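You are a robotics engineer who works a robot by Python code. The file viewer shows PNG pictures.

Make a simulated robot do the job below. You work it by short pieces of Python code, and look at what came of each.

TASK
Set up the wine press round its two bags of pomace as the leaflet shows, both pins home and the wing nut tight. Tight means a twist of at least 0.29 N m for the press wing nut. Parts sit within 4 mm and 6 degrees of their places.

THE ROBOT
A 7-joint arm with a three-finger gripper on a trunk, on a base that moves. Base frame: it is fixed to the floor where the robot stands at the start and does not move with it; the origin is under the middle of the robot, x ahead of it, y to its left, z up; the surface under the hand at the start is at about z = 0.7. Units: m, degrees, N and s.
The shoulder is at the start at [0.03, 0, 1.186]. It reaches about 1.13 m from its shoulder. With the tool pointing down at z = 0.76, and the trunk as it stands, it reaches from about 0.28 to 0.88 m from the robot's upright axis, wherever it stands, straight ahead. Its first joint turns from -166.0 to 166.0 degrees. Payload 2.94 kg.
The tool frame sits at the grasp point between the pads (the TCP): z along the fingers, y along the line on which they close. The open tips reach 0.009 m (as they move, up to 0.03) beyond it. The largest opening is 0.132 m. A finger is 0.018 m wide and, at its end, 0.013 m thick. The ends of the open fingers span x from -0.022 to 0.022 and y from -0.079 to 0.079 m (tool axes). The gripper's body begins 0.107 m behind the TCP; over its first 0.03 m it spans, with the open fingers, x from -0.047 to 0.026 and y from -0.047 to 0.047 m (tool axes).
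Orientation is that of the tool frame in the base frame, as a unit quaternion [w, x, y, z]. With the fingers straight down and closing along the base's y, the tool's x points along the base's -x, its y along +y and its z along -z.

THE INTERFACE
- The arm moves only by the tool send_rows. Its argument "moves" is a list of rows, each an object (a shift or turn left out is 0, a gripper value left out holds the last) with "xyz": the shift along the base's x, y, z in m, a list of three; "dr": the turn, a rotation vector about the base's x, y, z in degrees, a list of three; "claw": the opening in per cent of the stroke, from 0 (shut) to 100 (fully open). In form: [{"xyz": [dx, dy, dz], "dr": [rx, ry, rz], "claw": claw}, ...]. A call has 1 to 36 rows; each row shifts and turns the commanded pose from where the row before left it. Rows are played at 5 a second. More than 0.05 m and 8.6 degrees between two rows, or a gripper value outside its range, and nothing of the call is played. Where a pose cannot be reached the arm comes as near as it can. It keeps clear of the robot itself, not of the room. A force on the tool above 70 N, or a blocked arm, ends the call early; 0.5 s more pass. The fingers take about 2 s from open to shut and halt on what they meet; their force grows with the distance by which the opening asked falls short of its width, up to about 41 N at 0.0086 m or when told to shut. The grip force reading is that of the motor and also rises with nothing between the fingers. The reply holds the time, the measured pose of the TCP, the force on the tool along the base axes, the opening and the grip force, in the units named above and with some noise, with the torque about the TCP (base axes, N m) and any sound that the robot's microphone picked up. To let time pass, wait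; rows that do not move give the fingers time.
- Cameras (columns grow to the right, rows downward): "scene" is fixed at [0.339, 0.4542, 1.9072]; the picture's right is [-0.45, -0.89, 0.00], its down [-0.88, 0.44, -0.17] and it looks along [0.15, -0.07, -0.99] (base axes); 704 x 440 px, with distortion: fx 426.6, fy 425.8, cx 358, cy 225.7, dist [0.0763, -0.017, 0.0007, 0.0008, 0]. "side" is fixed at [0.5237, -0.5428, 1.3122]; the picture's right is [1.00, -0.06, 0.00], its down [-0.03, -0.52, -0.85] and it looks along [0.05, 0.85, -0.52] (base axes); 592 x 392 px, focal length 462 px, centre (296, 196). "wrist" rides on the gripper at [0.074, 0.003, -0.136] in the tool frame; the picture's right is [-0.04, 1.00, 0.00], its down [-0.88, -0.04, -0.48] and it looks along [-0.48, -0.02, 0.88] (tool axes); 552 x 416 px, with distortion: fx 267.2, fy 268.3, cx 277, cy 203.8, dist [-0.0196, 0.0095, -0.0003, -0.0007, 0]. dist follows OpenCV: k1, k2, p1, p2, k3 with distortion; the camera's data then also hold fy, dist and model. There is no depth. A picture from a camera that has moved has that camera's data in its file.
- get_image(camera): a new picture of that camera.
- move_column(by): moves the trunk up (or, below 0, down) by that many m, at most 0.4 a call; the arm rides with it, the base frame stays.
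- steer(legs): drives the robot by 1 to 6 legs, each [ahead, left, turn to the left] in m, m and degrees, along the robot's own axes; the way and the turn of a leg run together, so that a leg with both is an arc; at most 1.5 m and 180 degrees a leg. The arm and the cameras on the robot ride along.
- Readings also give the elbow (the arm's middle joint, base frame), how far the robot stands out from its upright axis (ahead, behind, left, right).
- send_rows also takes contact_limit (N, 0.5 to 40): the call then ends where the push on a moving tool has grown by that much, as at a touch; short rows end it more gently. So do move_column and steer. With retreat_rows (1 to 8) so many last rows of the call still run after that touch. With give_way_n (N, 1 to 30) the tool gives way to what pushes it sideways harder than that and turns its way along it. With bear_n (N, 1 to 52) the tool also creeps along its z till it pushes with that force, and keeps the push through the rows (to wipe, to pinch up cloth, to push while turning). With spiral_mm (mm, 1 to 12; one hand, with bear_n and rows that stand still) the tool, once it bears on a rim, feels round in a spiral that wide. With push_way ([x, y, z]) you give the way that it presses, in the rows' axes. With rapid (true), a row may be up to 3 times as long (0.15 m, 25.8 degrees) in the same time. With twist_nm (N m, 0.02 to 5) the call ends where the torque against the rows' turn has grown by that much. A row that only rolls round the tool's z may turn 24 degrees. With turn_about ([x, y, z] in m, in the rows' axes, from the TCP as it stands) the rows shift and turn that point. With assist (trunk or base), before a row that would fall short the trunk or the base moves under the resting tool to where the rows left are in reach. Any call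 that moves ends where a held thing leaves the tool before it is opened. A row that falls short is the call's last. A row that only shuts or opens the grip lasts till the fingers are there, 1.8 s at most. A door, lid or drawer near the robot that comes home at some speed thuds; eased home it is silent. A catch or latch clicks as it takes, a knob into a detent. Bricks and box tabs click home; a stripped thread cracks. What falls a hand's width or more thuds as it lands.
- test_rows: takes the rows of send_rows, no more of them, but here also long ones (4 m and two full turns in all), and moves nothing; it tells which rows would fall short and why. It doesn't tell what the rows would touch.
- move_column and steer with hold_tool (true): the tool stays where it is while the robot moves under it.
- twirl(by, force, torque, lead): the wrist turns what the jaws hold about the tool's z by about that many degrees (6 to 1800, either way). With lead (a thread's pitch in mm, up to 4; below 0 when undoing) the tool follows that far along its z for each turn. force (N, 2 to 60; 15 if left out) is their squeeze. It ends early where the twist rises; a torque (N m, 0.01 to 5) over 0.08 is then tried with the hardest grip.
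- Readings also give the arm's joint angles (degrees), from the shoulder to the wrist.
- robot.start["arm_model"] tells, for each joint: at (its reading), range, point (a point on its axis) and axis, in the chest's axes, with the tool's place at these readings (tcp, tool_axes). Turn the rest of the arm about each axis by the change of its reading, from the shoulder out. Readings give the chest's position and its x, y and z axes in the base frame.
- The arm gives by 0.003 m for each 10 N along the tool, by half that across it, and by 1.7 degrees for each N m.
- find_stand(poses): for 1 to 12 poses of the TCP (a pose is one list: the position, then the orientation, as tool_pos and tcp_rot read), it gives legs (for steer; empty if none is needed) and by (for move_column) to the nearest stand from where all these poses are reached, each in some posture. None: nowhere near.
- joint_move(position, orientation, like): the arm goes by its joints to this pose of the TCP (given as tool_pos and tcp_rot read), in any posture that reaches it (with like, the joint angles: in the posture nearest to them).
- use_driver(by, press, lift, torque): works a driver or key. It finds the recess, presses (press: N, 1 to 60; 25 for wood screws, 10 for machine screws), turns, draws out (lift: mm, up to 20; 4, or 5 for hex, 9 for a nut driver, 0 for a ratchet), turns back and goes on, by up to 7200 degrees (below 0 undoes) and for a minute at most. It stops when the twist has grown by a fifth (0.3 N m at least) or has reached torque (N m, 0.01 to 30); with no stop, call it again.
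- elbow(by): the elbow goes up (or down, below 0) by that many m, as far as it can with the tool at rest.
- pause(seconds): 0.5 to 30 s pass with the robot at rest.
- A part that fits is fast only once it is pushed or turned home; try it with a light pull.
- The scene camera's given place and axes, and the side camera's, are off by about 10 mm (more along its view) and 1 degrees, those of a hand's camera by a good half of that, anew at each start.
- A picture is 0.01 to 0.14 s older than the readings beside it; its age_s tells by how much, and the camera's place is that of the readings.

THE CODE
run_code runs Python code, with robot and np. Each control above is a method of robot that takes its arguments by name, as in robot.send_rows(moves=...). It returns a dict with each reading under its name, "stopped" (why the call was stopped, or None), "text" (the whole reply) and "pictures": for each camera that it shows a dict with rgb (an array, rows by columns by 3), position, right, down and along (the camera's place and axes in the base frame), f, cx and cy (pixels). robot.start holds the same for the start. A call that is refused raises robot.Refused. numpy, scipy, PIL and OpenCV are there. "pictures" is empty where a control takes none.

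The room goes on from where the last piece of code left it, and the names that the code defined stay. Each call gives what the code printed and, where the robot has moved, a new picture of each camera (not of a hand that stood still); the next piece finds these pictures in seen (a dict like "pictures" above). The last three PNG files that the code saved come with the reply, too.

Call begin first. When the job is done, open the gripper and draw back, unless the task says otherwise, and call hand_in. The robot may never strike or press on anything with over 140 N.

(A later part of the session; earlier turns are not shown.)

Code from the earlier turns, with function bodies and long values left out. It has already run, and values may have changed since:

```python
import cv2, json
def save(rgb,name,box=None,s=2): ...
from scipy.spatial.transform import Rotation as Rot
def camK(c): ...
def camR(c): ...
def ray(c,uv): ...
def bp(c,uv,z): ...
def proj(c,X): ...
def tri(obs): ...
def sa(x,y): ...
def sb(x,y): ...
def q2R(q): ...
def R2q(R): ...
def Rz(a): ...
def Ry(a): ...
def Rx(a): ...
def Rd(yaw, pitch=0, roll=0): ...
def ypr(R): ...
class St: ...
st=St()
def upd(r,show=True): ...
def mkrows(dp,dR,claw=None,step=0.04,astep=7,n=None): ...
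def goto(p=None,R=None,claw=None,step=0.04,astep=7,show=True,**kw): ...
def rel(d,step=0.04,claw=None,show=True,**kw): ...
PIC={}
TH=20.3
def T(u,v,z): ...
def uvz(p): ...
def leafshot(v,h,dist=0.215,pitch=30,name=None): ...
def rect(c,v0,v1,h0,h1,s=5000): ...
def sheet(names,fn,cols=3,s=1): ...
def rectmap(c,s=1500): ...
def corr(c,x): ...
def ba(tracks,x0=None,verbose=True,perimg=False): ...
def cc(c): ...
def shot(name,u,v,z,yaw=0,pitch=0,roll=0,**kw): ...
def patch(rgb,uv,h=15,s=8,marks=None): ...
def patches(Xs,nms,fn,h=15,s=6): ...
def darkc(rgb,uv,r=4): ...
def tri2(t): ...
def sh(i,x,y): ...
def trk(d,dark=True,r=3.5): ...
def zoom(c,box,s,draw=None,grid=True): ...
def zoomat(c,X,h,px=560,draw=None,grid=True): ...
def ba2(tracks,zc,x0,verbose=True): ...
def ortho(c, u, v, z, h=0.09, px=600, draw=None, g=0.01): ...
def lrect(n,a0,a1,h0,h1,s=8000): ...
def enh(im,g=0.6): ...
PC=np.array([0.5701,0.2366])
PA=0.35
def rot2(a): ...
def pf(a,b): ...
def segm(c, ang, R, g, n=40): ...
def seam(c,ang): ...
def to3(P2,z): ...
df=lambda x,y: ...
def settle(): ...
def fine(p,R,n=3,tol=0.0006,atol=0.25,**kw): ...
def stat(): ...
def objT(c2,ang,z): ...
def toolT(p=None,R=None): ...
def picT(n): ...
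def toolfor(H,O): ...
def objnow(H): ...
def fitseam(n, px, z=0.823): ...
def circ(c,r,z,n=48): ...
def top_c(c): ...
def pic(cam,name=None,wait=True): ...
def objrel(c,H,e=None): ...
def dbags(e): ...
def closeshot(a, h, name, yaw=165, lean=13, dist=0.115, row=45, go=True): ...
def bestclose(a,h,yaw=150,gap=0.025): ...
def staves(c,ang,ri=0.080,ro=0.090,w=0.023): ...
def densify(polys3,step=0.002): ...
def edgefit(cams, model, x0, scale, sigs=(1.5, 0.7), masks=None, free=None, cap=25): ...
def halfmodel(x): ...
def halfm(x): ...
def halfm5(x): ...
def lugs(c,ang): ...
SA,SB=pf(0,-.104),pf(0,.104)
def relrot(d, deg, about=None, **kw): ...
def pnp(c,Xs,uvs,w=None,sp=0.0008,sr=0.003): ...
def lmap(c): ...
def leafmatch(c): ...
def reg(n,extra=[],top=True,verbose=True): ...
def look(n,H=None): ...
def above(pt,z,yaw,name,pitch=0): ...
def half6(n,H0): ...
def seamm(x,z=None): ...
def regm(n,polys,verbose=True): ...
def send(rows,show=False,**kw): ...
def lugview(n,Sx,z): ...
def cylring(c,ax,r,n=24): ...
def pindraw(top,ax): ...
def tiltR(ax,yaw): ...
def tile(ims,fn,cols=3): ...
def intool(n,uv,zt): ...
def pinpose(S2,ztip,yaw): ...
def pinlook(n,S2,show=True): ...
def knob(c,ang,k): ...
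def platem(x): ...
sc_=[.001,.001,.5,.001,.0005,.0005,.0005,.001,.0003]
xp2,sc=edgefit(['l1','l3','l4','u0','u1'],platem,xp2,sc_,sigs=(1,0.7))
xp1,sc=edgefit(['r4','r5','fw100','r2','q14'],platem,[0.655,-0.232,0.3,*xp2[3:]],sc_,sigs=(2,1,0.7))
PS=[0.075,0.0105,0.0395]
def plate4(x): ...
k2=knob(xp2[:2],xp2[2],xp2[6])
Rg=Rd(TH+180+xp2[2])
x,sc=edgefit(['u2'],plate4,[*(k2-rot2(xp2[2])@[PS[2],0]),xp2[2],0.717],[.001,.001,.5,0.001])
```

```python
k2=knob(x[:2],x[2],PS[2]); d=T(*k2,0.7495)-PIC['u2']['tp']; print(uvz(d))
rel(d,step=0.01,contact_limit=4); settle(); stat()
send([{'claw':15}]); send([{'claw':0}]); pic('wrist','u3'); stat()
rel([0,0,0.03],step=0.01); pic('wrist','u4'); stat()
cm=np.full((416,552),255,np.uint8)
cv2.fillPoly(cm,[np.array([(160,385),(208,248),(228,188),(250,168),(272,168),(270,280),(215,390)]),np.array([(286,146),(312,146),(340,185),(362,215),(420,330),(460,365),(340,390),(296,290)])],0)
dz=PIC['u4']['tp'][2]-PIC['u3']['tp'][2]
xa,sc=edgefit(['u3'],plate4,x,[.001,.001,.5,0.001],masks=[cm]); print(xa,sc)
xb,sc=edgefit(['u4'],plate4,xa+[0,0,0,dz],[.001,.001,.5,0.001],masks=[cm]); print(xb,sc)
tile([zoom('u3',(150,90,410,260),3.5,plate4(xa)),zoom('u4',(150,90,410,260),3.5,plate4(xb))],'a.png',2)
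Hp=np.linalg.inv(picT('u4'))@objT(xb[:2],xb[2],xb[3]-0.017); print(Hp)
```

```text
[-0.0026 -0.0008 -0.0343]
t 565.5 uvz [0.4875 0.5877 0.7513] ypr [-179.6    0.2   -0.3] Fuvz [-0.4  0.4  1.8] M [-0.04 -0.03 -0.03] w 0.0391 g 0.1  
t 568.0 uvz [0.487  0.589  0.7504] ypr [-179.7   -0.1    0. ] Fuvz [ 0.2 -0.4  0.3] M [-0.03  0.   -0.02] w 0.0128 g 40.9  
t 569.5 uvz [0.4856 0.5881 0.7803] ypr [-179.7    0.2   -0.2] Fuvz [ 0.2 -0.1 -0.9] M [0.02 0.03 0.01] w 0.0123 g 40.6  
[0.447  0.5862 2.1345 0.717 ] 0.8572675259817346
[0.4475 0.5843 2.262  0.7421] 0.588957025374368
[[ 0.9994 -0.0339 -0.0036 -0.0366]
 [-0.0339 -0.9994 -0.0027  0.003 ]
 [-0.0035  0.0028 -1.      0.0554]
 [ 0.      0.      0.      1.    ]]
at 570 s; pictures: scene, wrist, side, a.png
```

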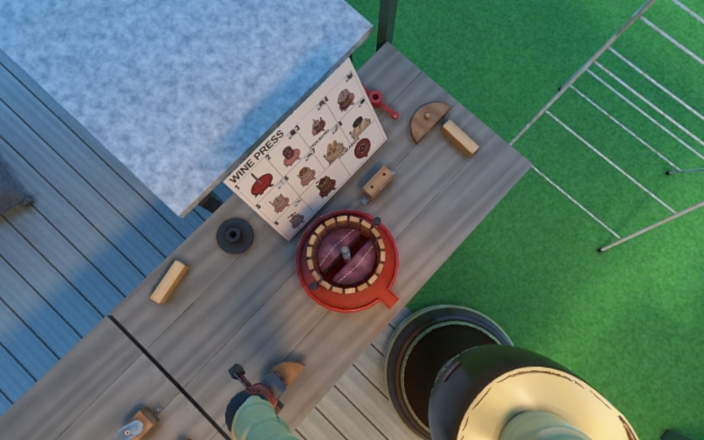

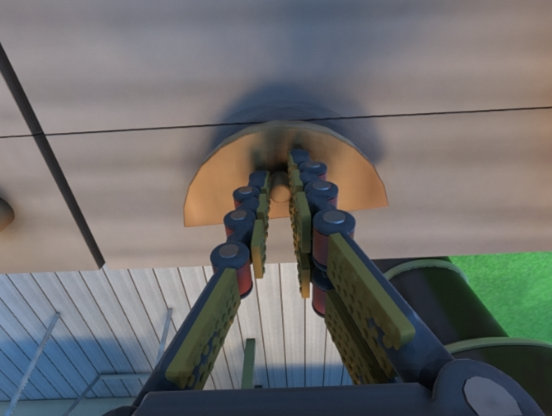

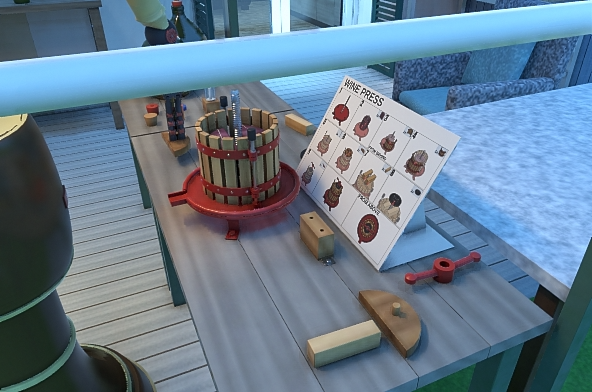

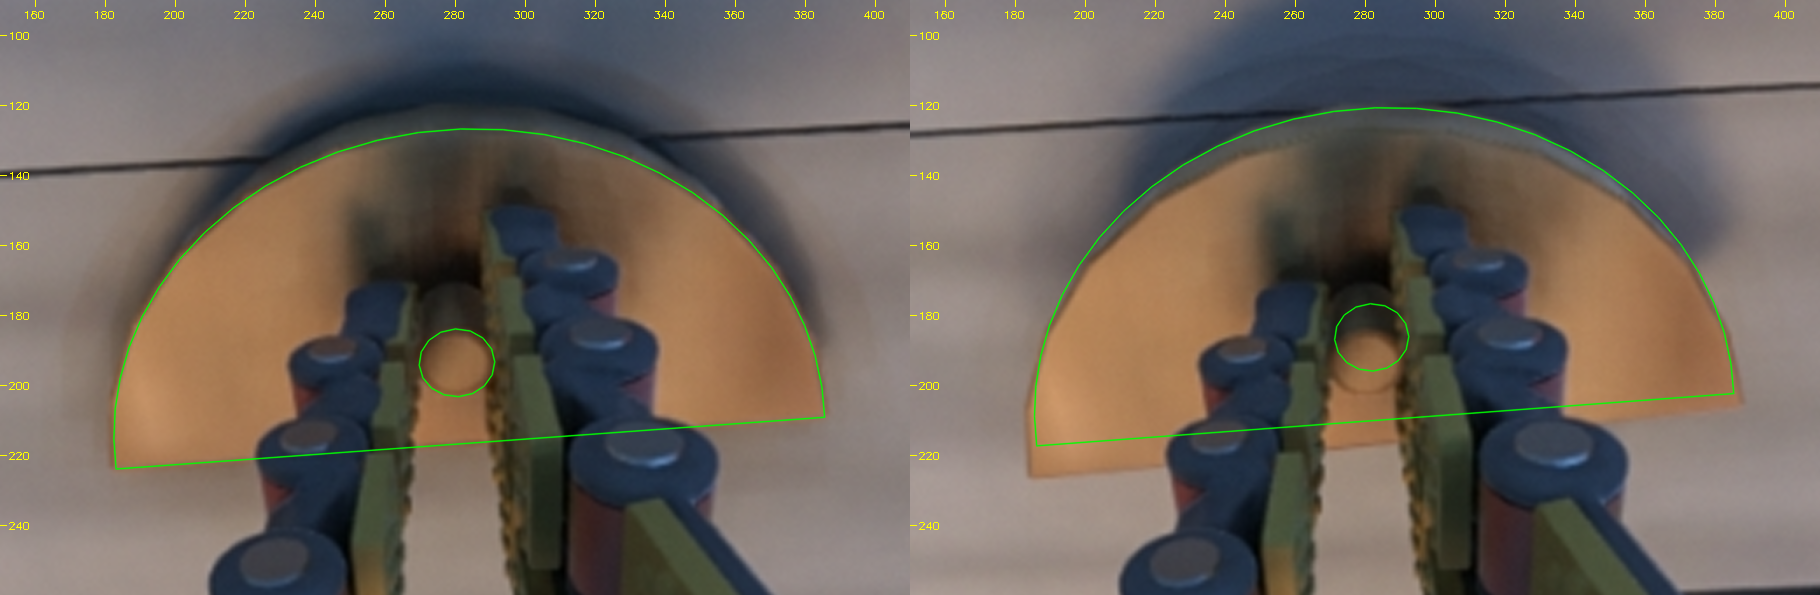

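```python
zt3=PIC['u3']['tp'][2]-xa[3]
def platefit(n,H0,show=None):
    M0=picT(n)@H0
    base=[np.c_[segm([0,0],0,PS[0],PS[1],30),np.full(31,0.017)]]
    t=np.linspace(0,2*np.pi,17); base.append(np.c_[PS[2]+0.0066*np.cos(t),0.0066*np.sin(t),np.full(17,0.0373)])
    def MM(x):
        D=np.eye(4); D[:3,:3]=Rot.from_rotvec(x[3:]).as_matrix(); piv=np.array([PS[2],0,0.027]); D[:3,3]=x[:3]+piv-D[:3,:3]@piv; return M0@D
    model=lambda x:[b@MM(x)[:3,:3].T+MM(x)[:3,3] for b in base]
    best=None
    for a in (-0.035,0,0.035):
        x,sc=edgefit([n],model,[0,0,0,0,0,a],[.0004,.0004,0,0,0,.008],sigs=(1.5,0.7),masks=[cm])
        if best is None or sc>best[1]: best=(x,sc)
    x,sc=best; print(n,(x[:3]*1000).round(1),np.degrees(x[3:]).round(1),round(sc,2))
    if show: tile([zoom(n,(150,90,410,300),4,model(x))],show,1)
    return np.linalg.inv(picT(n))@MM(x)
Hp=np.linalg.inv(picT('u3'))@objT(xa[:2],xa[2],xa[3]-0.017)
Hp=platefit('u4',Hp)
rel([0,0,0.22],step=0.03)
goto(T(0.47,0.42,1.02),Rd(TH+90),step=0.02,astep=5)
p,R=toolfor(Hp,objT(pf(-0.03,0),180+PA,0.96)); print(uvz(p),ypr(R))
goto(T(0.46,0.36,1.02),R,step=0.02,astep=5); goto(p,R,step=0.02)
pic('wrist','u5'); reg('u5'); Hp=platefit('u5',Hp,'a.png'); objrel(PIC['u5'],Hp,np.zeros(3)); stat()
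```

```text
u4 [-0.5  0.2  0. ] [0.  0.  1.9] 0.8
[0.5003 0.2358 1.0102] [16.9184 -0.1127  0.0205]
reg u5 leaf 47 rms 0.15 other [] shift [ 0.  -0.1 -0.1] rot [ 0.02  0.02 -0.05]
u5 [ 0.7 -0.2  0. ] [0.  0.  1.3] 0.79
obj rel mm [-31.2  -0.5] z 0.9601 ang [-178.6   -0.    -0.1] top [0. 0. 0.]
t 582.5 uvz [0.5001 0.2351 1.01  ] ypr [-3.6 -0.2  0.1] Fuvz [-0.  -0.1 -1.3] M [ 0.01  0.03 -0.01] w 0.0123 g 41.2
at 583 s; pictures: scene, wrist, side, a.png
```

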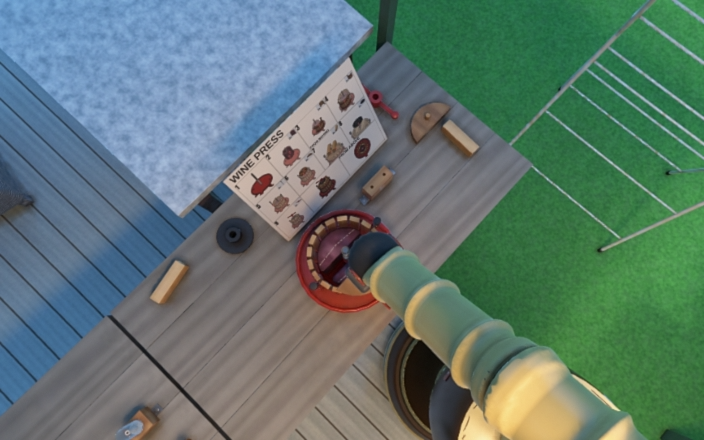

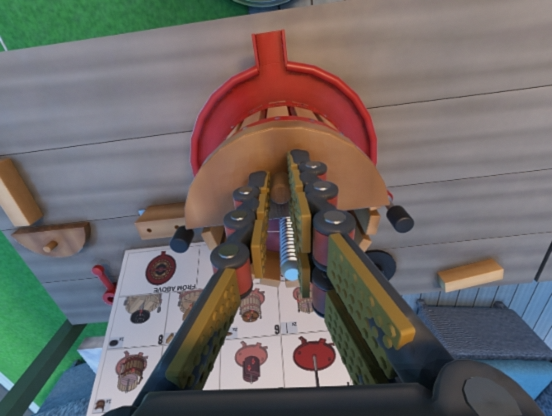

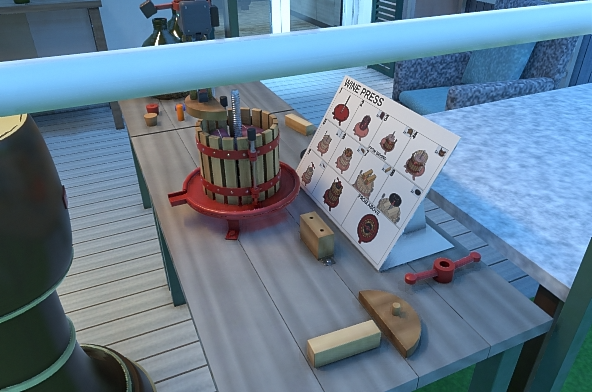

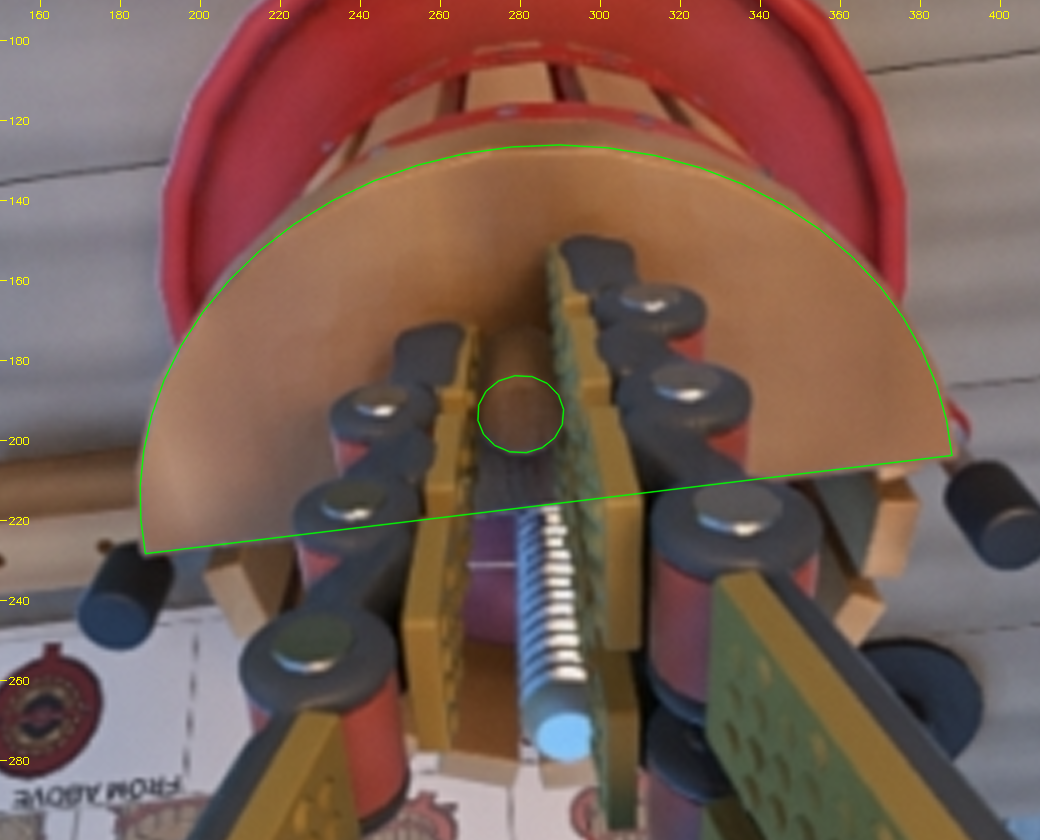

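```python
def servo(n,H,tgt,ang,z,fit=None,tol=0.7,atol=0.7,tries=3,**kw):
    # bring the held part to tgt (mm from the press axis), angle and height, by registered pictures
    for i in range(tries):
        pic('wrist',n); o=reg(n,verbose=False)
        if fit: H=fit(n,H)
        d=objrel(o,H,np.zeros(3)); M=toolT(o['tp'],o['tR'])@H
        a=Rot.from_matrix(Rz(-TH)@M[:3,:3]).as_euler('ZYX',degrees=True)[0]; da=(ang-a+180)%360-180
        dz=0 if z is None else z-M[2,3]
        if np.abs(d-tgt).max()<tol and abs(da)<atol and abs(dz)<0.002: break
        if i==tries-1: break
        r=relrot(T(*((np.array(tgt)-d)/1000),dz),da if abs(da)>atol/2 else 0,M[:3,3],**kw)
        if r['stopped']: break
    return H
p,R=toolfor(Hp,objT(pf(-0.004,0),180+PA,0.935)); goto(p,R,step=0.01,contact_limit=3)
Hp=servo('u6',Hp,[-2,0],180+PA,0.926,platefit,contact_limit=3,step=0.004); stat()
rel([0,0,-0.036],step=0.002,contact_limit=2.5)
pic('wrist','u7'); reg('u7'); Hp=platefit('u7',Hp,'a.png'); objrel(PIC['u7'],Hp,np.zeros(3)); stat()
```

```text
u6 [ 3.  -2.8  0. ] [ 0.   0.  -3.3] 0.8
obj rel mm [-7.2  1.3] z 0.9347 ang [177.  -0.   0.] top [0. 0. 0.]
u6 [ 0.5 -1.3  0. ] [ 0.   0.  -0.3] 0.84
obj rel mm [-3.1  1.1] z 0.926 ang [-179.9    0.    -0.1] top [0. 0. 0.]
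u6 [-0.2  0.1  0. ] [ 0.   0.  -0.2] 0.87
obj rel mm [-1.4 -0.6] z 0.9266 ang [179.9  -0.1  -0. ] top [0. 0. 0.]
t 587.5 uvz [0.533  0.2331 0.978 ] ypr [-1.3 -0.1  0.1] Fuvz [-0.2  0.2 -1. ] M [-0.01  0.03  0.  ] w 0.0123 g 40.5  
STOP: stopped in row 7: the force on the tool changed by as much as was asked; the commanded pose now lies on the ro | F [-0.7  0.7 -0.7]
{'stopped in row 7': "the force on the tool changed by as much as was asked; the commanded pose now lies on the row's line, as far along as the tool got"}
reg u7 leaf 46 rms 0.11 other [] shift [-0.2  0.6  0.2] rot [-0.03  0.07 -0.09]
u7 [-3.2  3.3  0. ] [0.  0.  3.6] 1.0
obj rel mm [ 1.7 -2. ] z 0.9172 ang [-176.4   -0.2   -0. ] top [0. 0. 0.]
t 589.9 uvz [0.5328 0.2303 0.9677] ypr [-1.3 -0.2  0. ] Fuvz [-1.7 -0.3 -0.9] M [-0.02  0.06  0.01] w 0.0123 g 41.1
at 590 s; pictures: scene, wrist, side, a.png
```

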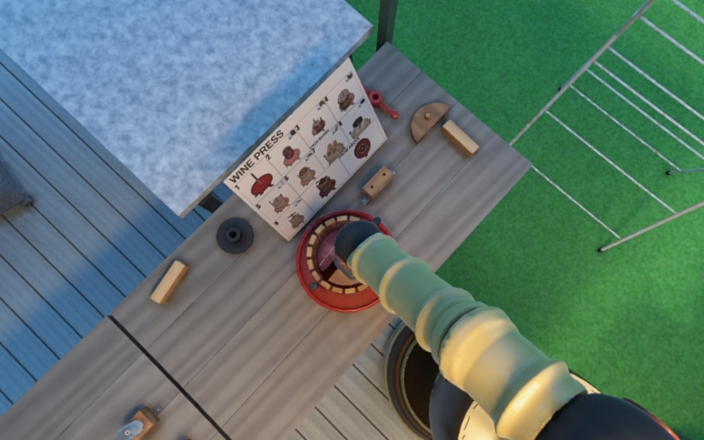

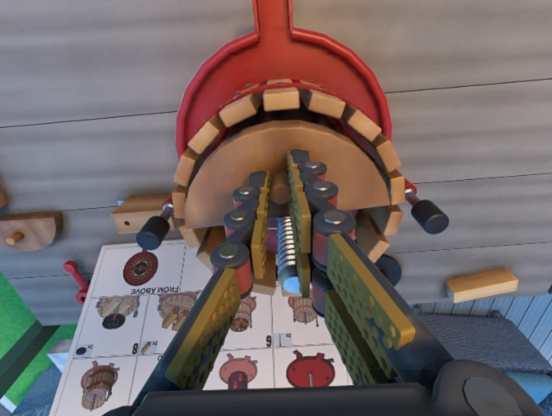

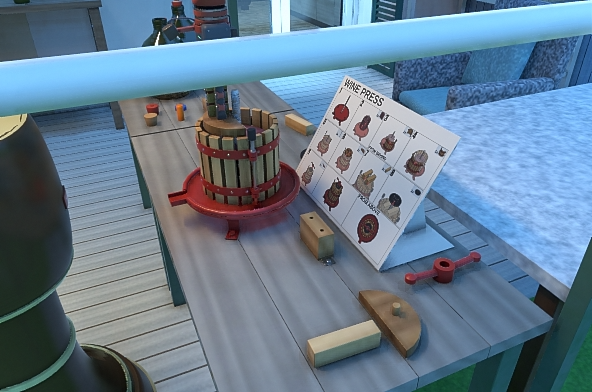

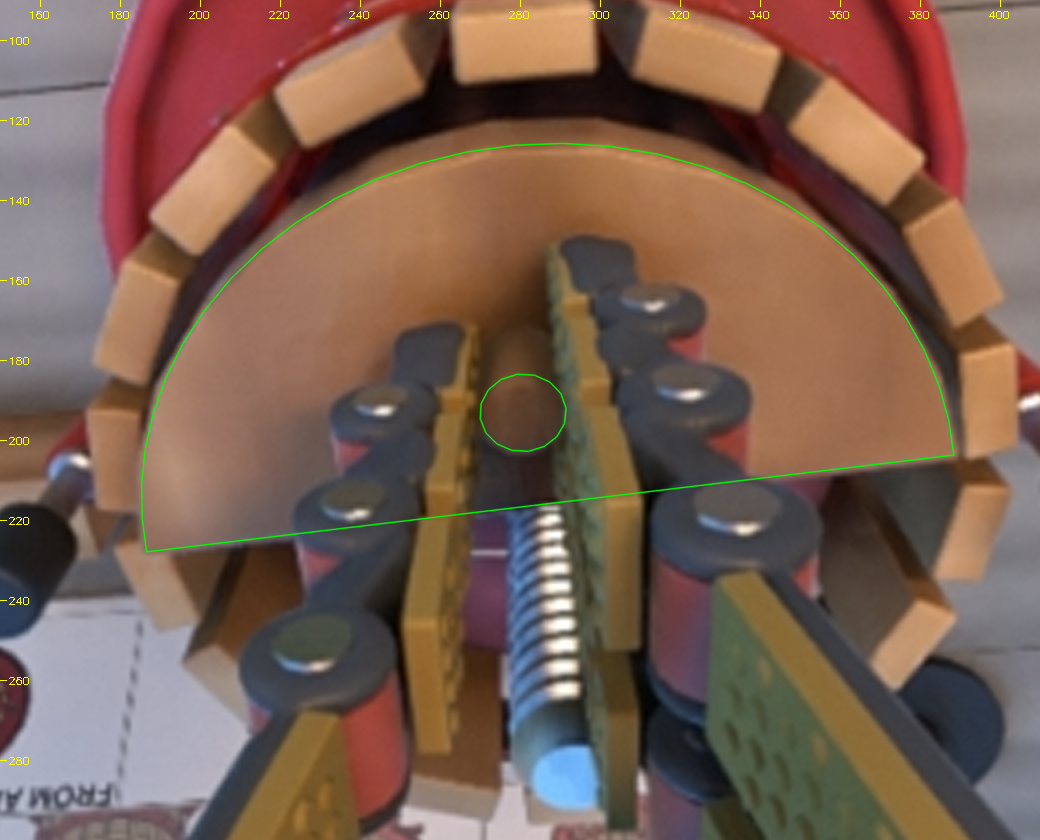

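```python
def send(rows,show=False,**kw):
    for i in range(0,len(rows),36):
        r=robot.send_rows(moves=rows[i:i+36],**kw); upd(r,False)
        if r['stopped']: print('STOP:',r['stopped'][:75],'| F',uvz(r['ft_force']).round(1)); break
    extra=[k for k in r if k not in robot.start and k not in ('mean force',"joints allow a turn about the tool's z of") and not k.startswith('stopped')]
    if extra: print({k:r[k] for k in extra})
    return r
rel(T(-0.003,0,0.001),step=0.002)
Hp=servo('u8',Hp,[-1.3,0],180+PA,None,step=0.002); stat()
rel([0,0,-0.026],step=0.002,contact_limit=2.5)
pic('wrist','u9'); reg('u9'); objrel(PIC['u9'],Hp,np.zeros(3)); stat()
def pdraw(n,H):
    M=picT(n)@H; b=np.c_[segm([0,0],0,PS[0],PS[1],30),np.full(31,0.017)]; return [b@M[:3,:3].T+M[:3,3]]
tile([zoom('u9',(150,90,410,320),4,pdraw('u9',Hp))],'a.png',1)
```

```text
obj rel mm [-0.9 -0.9] z 0.9176 ang [-176.4    0.    -0.1] top [0. 0. 0.]
obj rel mm [-2.4 -0.1] z 0.918 ang [-179.4   -0.1   -0.3] top [0. 0. 0.]
obj rel mm [-0.7  1.1] z 0.918 ang [-179.5   -0.1   -0.2] top [0. 0. 0.]
t 594.1 uvz [0.5293 0.2344 0.9687] ypr [-4.3 -0.2  0.4] Fuvz [ 0.2 -0.1 -0.8] M [ 0.03 -0.01  0.  ] w 0.0123 g 41.1  
reg u9 leaf 34 rms 0.15 other [[0.1, -0.1]] shift [-0.1  0.4 -0.6] rot [-0.06 -0.02 -0.07]
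obj rel mm [0.6 0.4] z 0.8915 ang [-179.5   -0.1   -0.2] top [0. 0. 0.]
t 597.7 uvz [0.5319 0.2349 0.9423] ypr [-4.3 -0.2  0.4] Fuvz [ 0.4 -0.  -1.1] M [0.04 0.   0.  ] w 0.0123 g 40.4
at 598 s; pictures: scene, wrist, side, a.png
```

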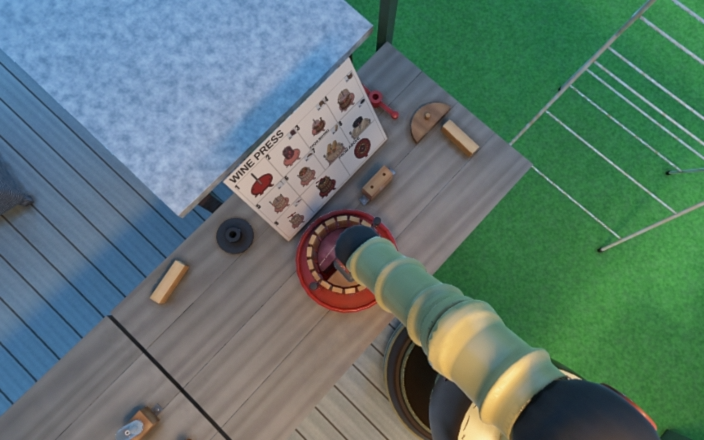

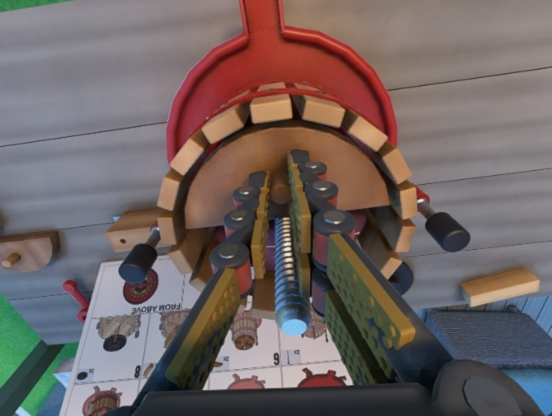

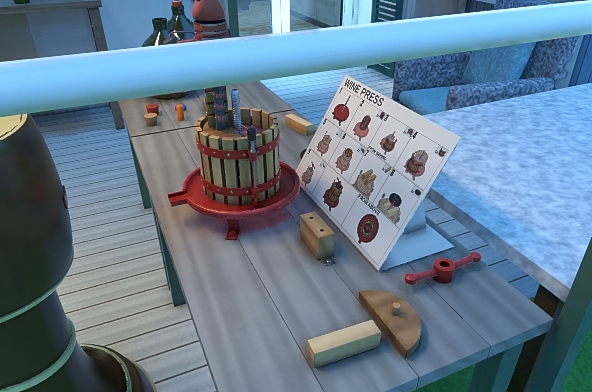

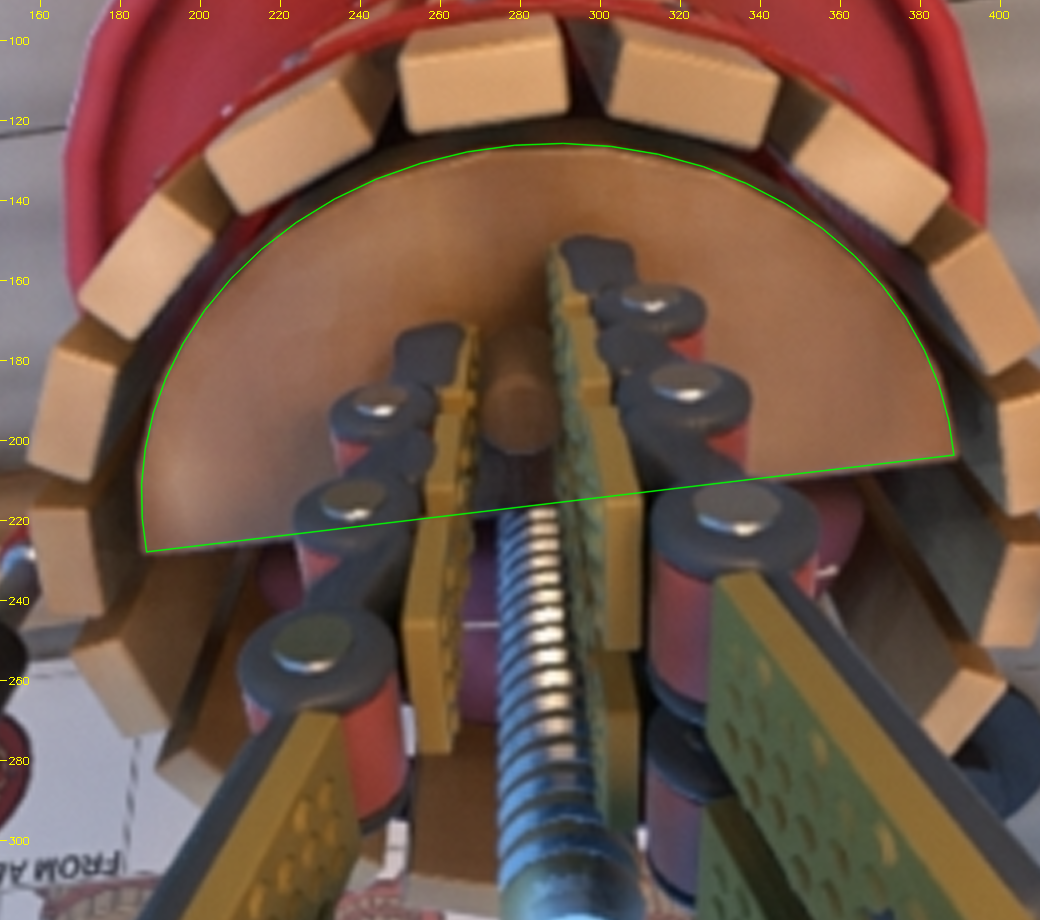

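```python
rel(T(-0.001,-0.0003,-0.003),step=0.001,contact_limit=2.5)
rel([0,0,-0.014],step=0.001,contact_limit=2.5)
pic('wrist','u10'); reg('u10'); objrel(PIC['u10'],Hp,np.zeros(3)); stat()
```

```text
STOP: stopped in row 6: the force on the tool changed by as much as was asked; th | F [0.4 0.  0.1]
reg u10 leaf 32 rms 0.17 other [[-0.0, -0.0]] shift [ 0.3 -0.6 -0.7] rot [-0.05 -0.08 -0.05]
obj rel mm [-1.4  0.6] z 0.8851 ang [-179.5   -0.1   -0.2] top [0. 0. 0.]
t 600.8 uvz [0.5291 0.2367 0.9352] ypr [-4.3 -0.2  0.4] Fuvz [-0.2  0.  -0.7] M [-0.   -0.01 -0.01] w 0.0123 g 41.0
at 601 s; pictures: scene, wrist, side
```

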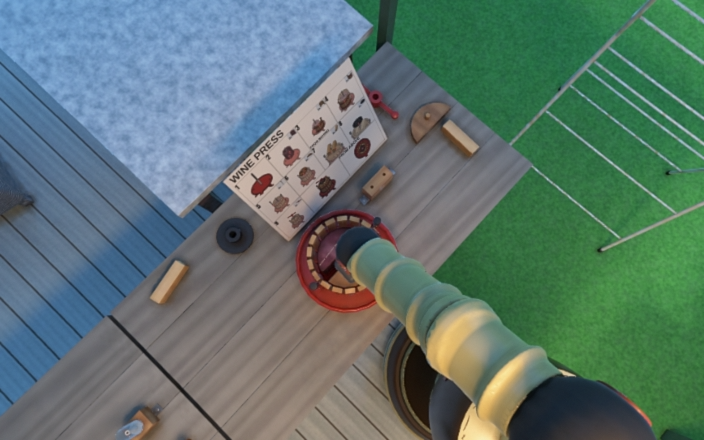

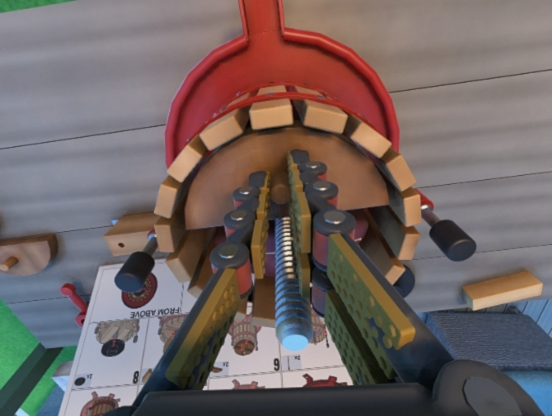

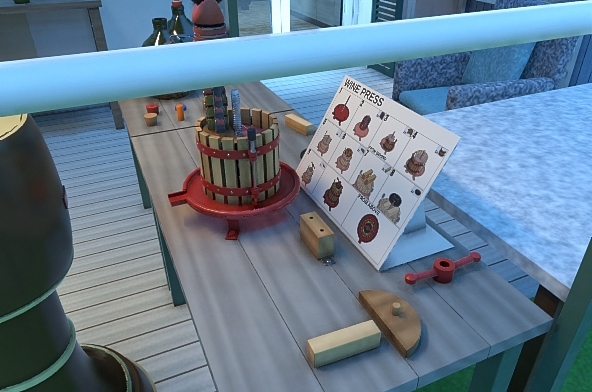

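```python
rel(T(0.001,-0.0003,-0.0004),step=0.001); settle(); stat()
send([{'claw':12}]); send([{'claw':18}]); settle(); stat()
rel(T(-0.001,0,0.03),step=0.005,contact_limit=2.5); rel(T(-0.003,0,0.09),claw=45)
shot('u11',0.575,0.237,1.05,0); reg('u11')
def platetop(x): return plate4(x)
xf_,sc=edgefit(['u11'],plate4,[*PC,180+PA,0.902],[.0005,.0005,.4,0.0005]); print((xf_[:2]-PC)*1000,xf_[2:],sc)
k1=knob(xp1[:2],xp1[2],xp1[6]); Rg=Rd(TH+xp1[2])
goto(T(0.62,-0.15,1.03),Rg,claw=30); goto(T(k1[0],k1[1],0.87),Rg); goto(T(k1[0],k1[1],0.79),Rg,step=0.02)
pic('wrist','v1'); stat()
x,sc=edgefit(['v1'],plate4,[*(k1-rot2(xp1[2])@[PS[2],0]),xp1[2],0.717],[.001,.001,.5,0.001]); print(x,sc)
tile([ortho('u11',*PC,0.902,0.1,900,[uvz(a) for a in plate4(xf_)[:1]]),zoomat('v1',T(*k1,0.72),130,900,plate4(x))],'a.png',2)
```

```text
t 602.0 uvz [0.5309 0.2365 0.9362] ypr [-4.4 -0.2  0. ] Fuvz [-0.5 -0.   0.2] M [-0.1  -0.04 -0.04] w 0.0123 g 41.2  
t 604.1 uvz [0.5309 0.2359 0.934 ] ypr [-4.4 -0.   0. ] Fuvz [-0.5  0.  -0.2] M [ 0.01  0.01 -0.01] w 0.0233 g 0.1  
u11 [0.5763 0.2369 1.049 ] [20.5 -0.2  0. ] [-0.05, 0.12, 0.22] None
reg u11 leaf 80 rms 0.19 other [[0.1, -0.2]] shift [-0.4  0.8 -0. ] rot [-0.09  0.03 -0.11]
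[-0.3242  0.6106] [180.9043   0.9033] 1.6525961370473468
t 616.6 uvz [ 0.6971 -0.2335  0.7888] ypr [ 0.2  0.3 -0.4] Fuvz [-0.1 -0.3 -0.1] M [ 0.03 -0.04  0.01] w 0.0392 g 0.1  
[ 0.6547 -0.2316  0.1661  0.7188] 1.0127897417868592
at 617 s; pictures: scene, wrist, side, a.png
```

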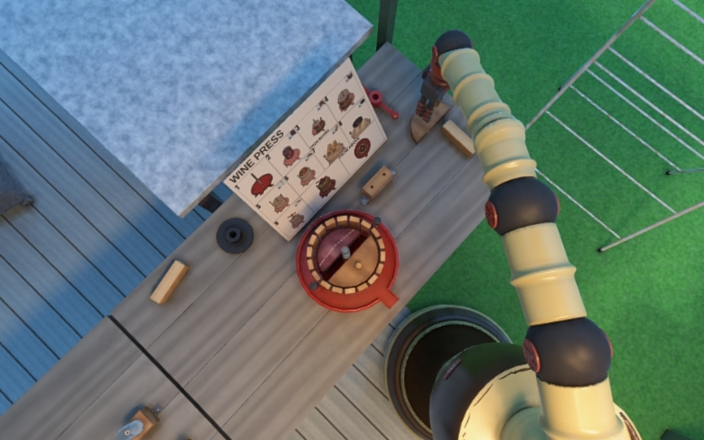

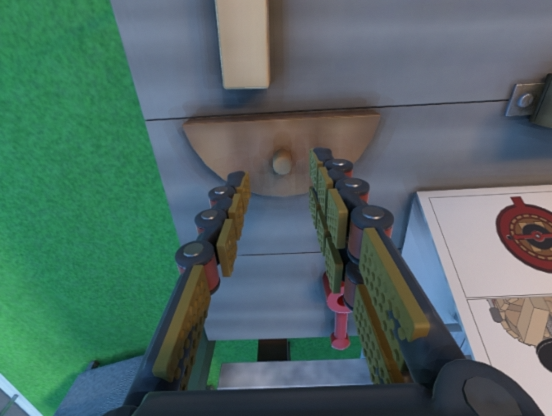

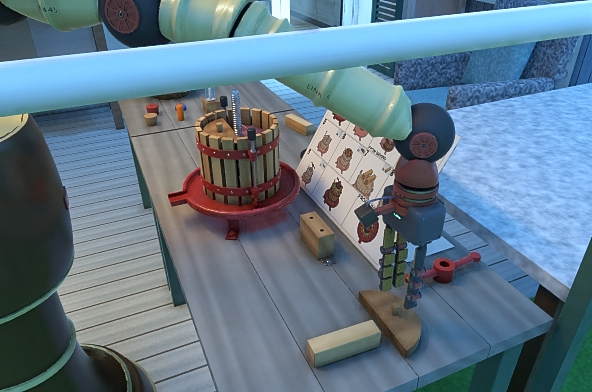

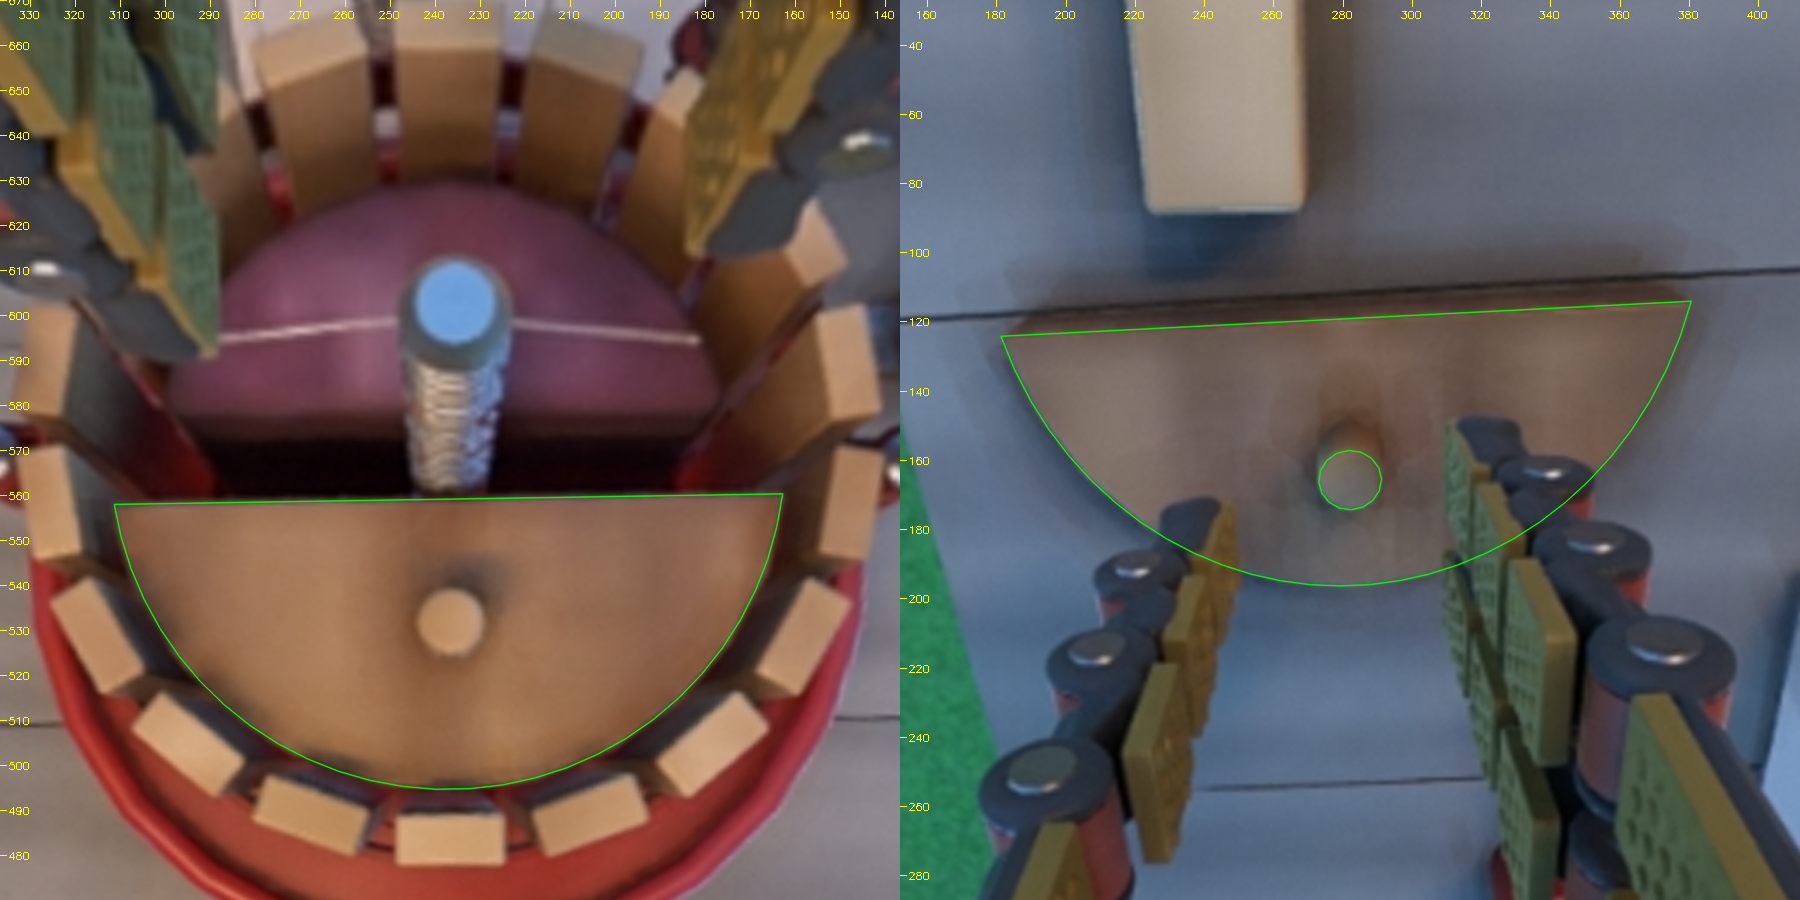

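```python
k1=knob(x[:2],x[2],PS[2]); d=T(*k1,0.751)-PIC['v1']['tp']; print(uvz(d))
rel(d,step=0.01,contact_limit=4); settle(); stat()
send([{'claw':15}]); send([{'claw':0}]); pic('wrist','v2'); stat()
rel([0,0,0.03],step=0.01); pic('wrist','v3'); stat()
xa,sc=edgefit(['v2'],plate4,[*x[:3],0.7182],[.001,.001,.7,0],masks=[cm]); print(xa,sc)
Hp=np.linalg.inv(picT('v2'))@objT(xa[:2],xa[2],xa[3]-0.017); print(Hp)
tile([zoom('v2',(150,90,410,260),3.5,plate4(xa)),zoom('v3',(150,90,410,260),3.5,pdraw('v3',Hp))],'a.png',2)
```

```text
[-0.0038  0.0021 -0.0389]
t 619.1 uvz [ 0.6941 -0.2318  0.75  ] ypr [ 0.2  0.3 -0.4] Fuvz [ 0.   0.1 -0.5] M [-0.01 -0.03  0.  ] w 0.0392 g 0.0  
t 621.6 uvz [ 0.6931 -0.2321  0.7511] ypr [ 0.2  0.4 -0.5] Fuvz [0.5 0.2 0.7] M [0.02 0.   0.01] w 0.0129 g 40.7  
t 623.8 uvz [ 0.6926 -0.2305  0.7813] ypr [ 0.3  0.2 -0.3] Fuvz [-0.2 -0.1 -0.9] M [-0.04  0.01 -0.01] w 0.0129 g 41.1  
[ 0.6547 -0.2325 -0.2041  0.7182] 0.6648691637227048
[[-1.     -0.0072 -0.0064  0.0389]
 [-0.0071  0.9999 -0.0093  0.0003]
 [ 0.0065 -0.0092 -0.9999  0.05  ]
 [ 0.      0.      0.      1.    ]]
at 624 s; pictures: scene, wrist, side, a.png
```

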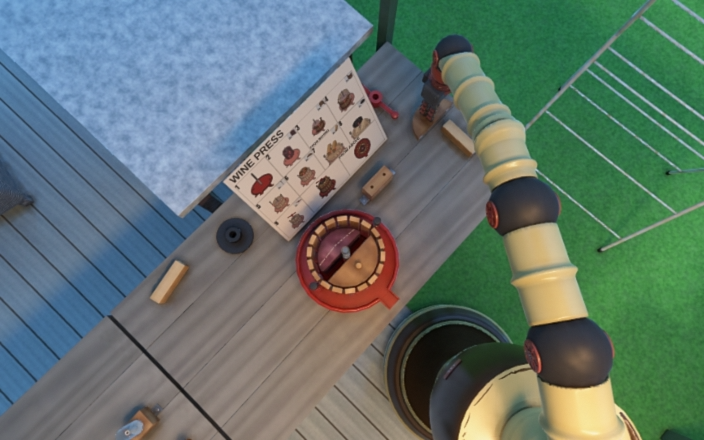

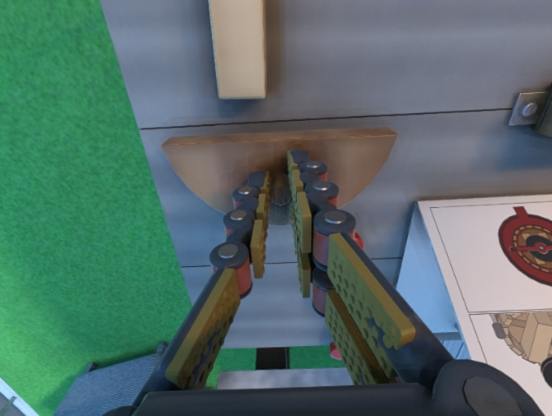

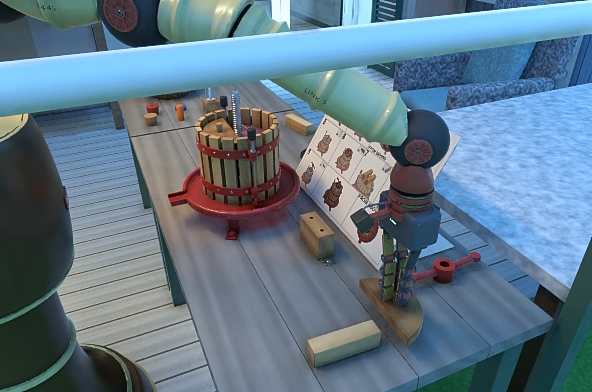

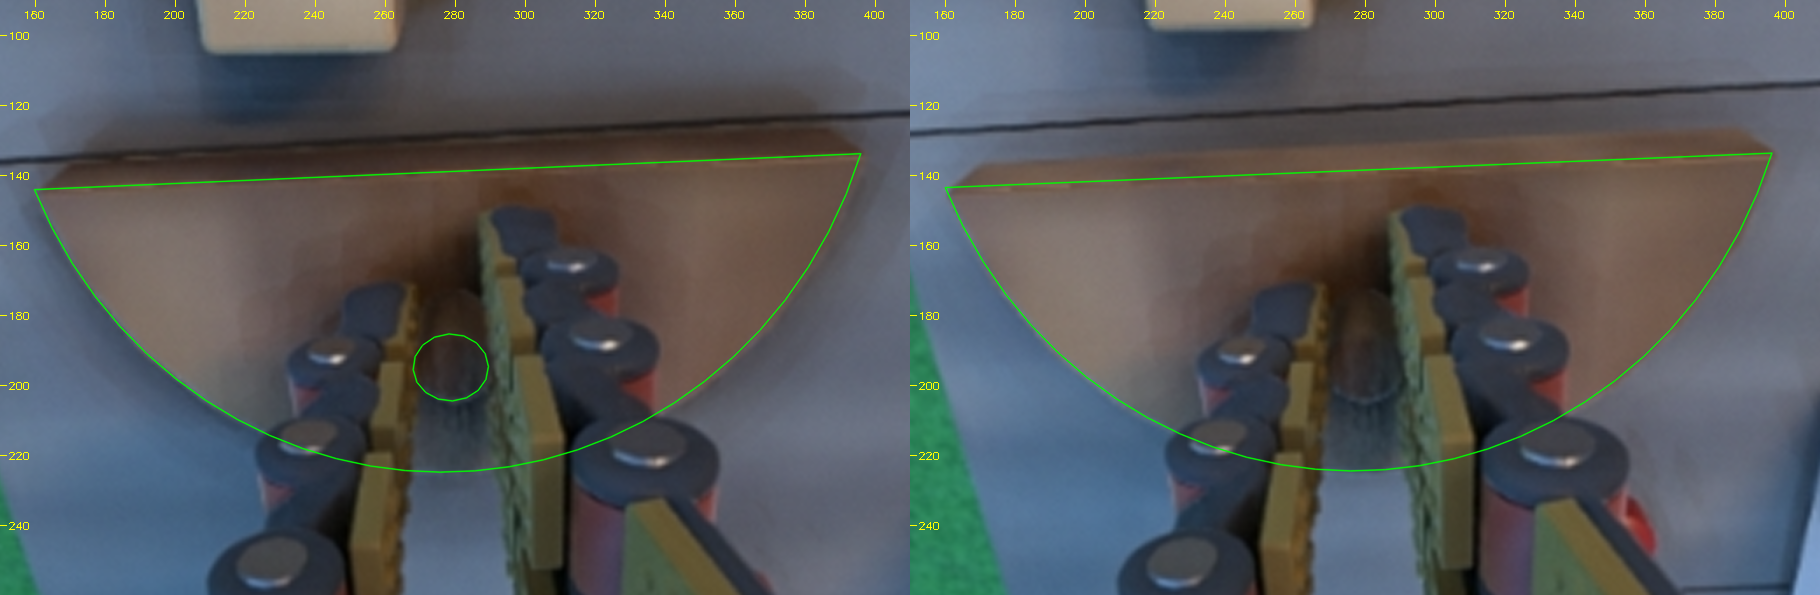

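```python
Hp[1,3]+=0.0005
goto(T(0.66,-0.2,0.90),None,step=0.03); goto(T(0.65,-0.1,1.015),None,step=0.03)
p,R=toolfor(Hp,objT(pf(0.03,0),PA,0.962)); goto(p,R,step=0.025)
p,R=toolfor(Hp,objT(pf(0.005,0),PA,0.935)); goto(p,R,step=0.01,contact_limit=3)
Hp=servo('v4',Hp,[2,0],PA,0.926,None,step=0.004,contact_limit=3); stat()
tile([zoom('v4',(130,70,430,300),4,pdraw('v4',Hp))],'a.png',1)
```

```text
obj rel mm [4.2 1.2] z 0.9367 ang [ 0.3 -0.4 -0.1] top [0. 0. 0.]
obj rel mm [2.5 0.3] z 0.9271 ang [ 0.3 -0.2 -0.1] top [0. 0. 0.]
t 634.6 uvz [0.6116 0.2367 0.9776] ypr [ 0.7  0.7 -0.8] Fuvz [-0.1 -0.3 -1.2] M [-0.02 -0.02  0.01] w 0.0129 g 41.2
at 635 s; pictures: scene, wrist, side, a.png
```

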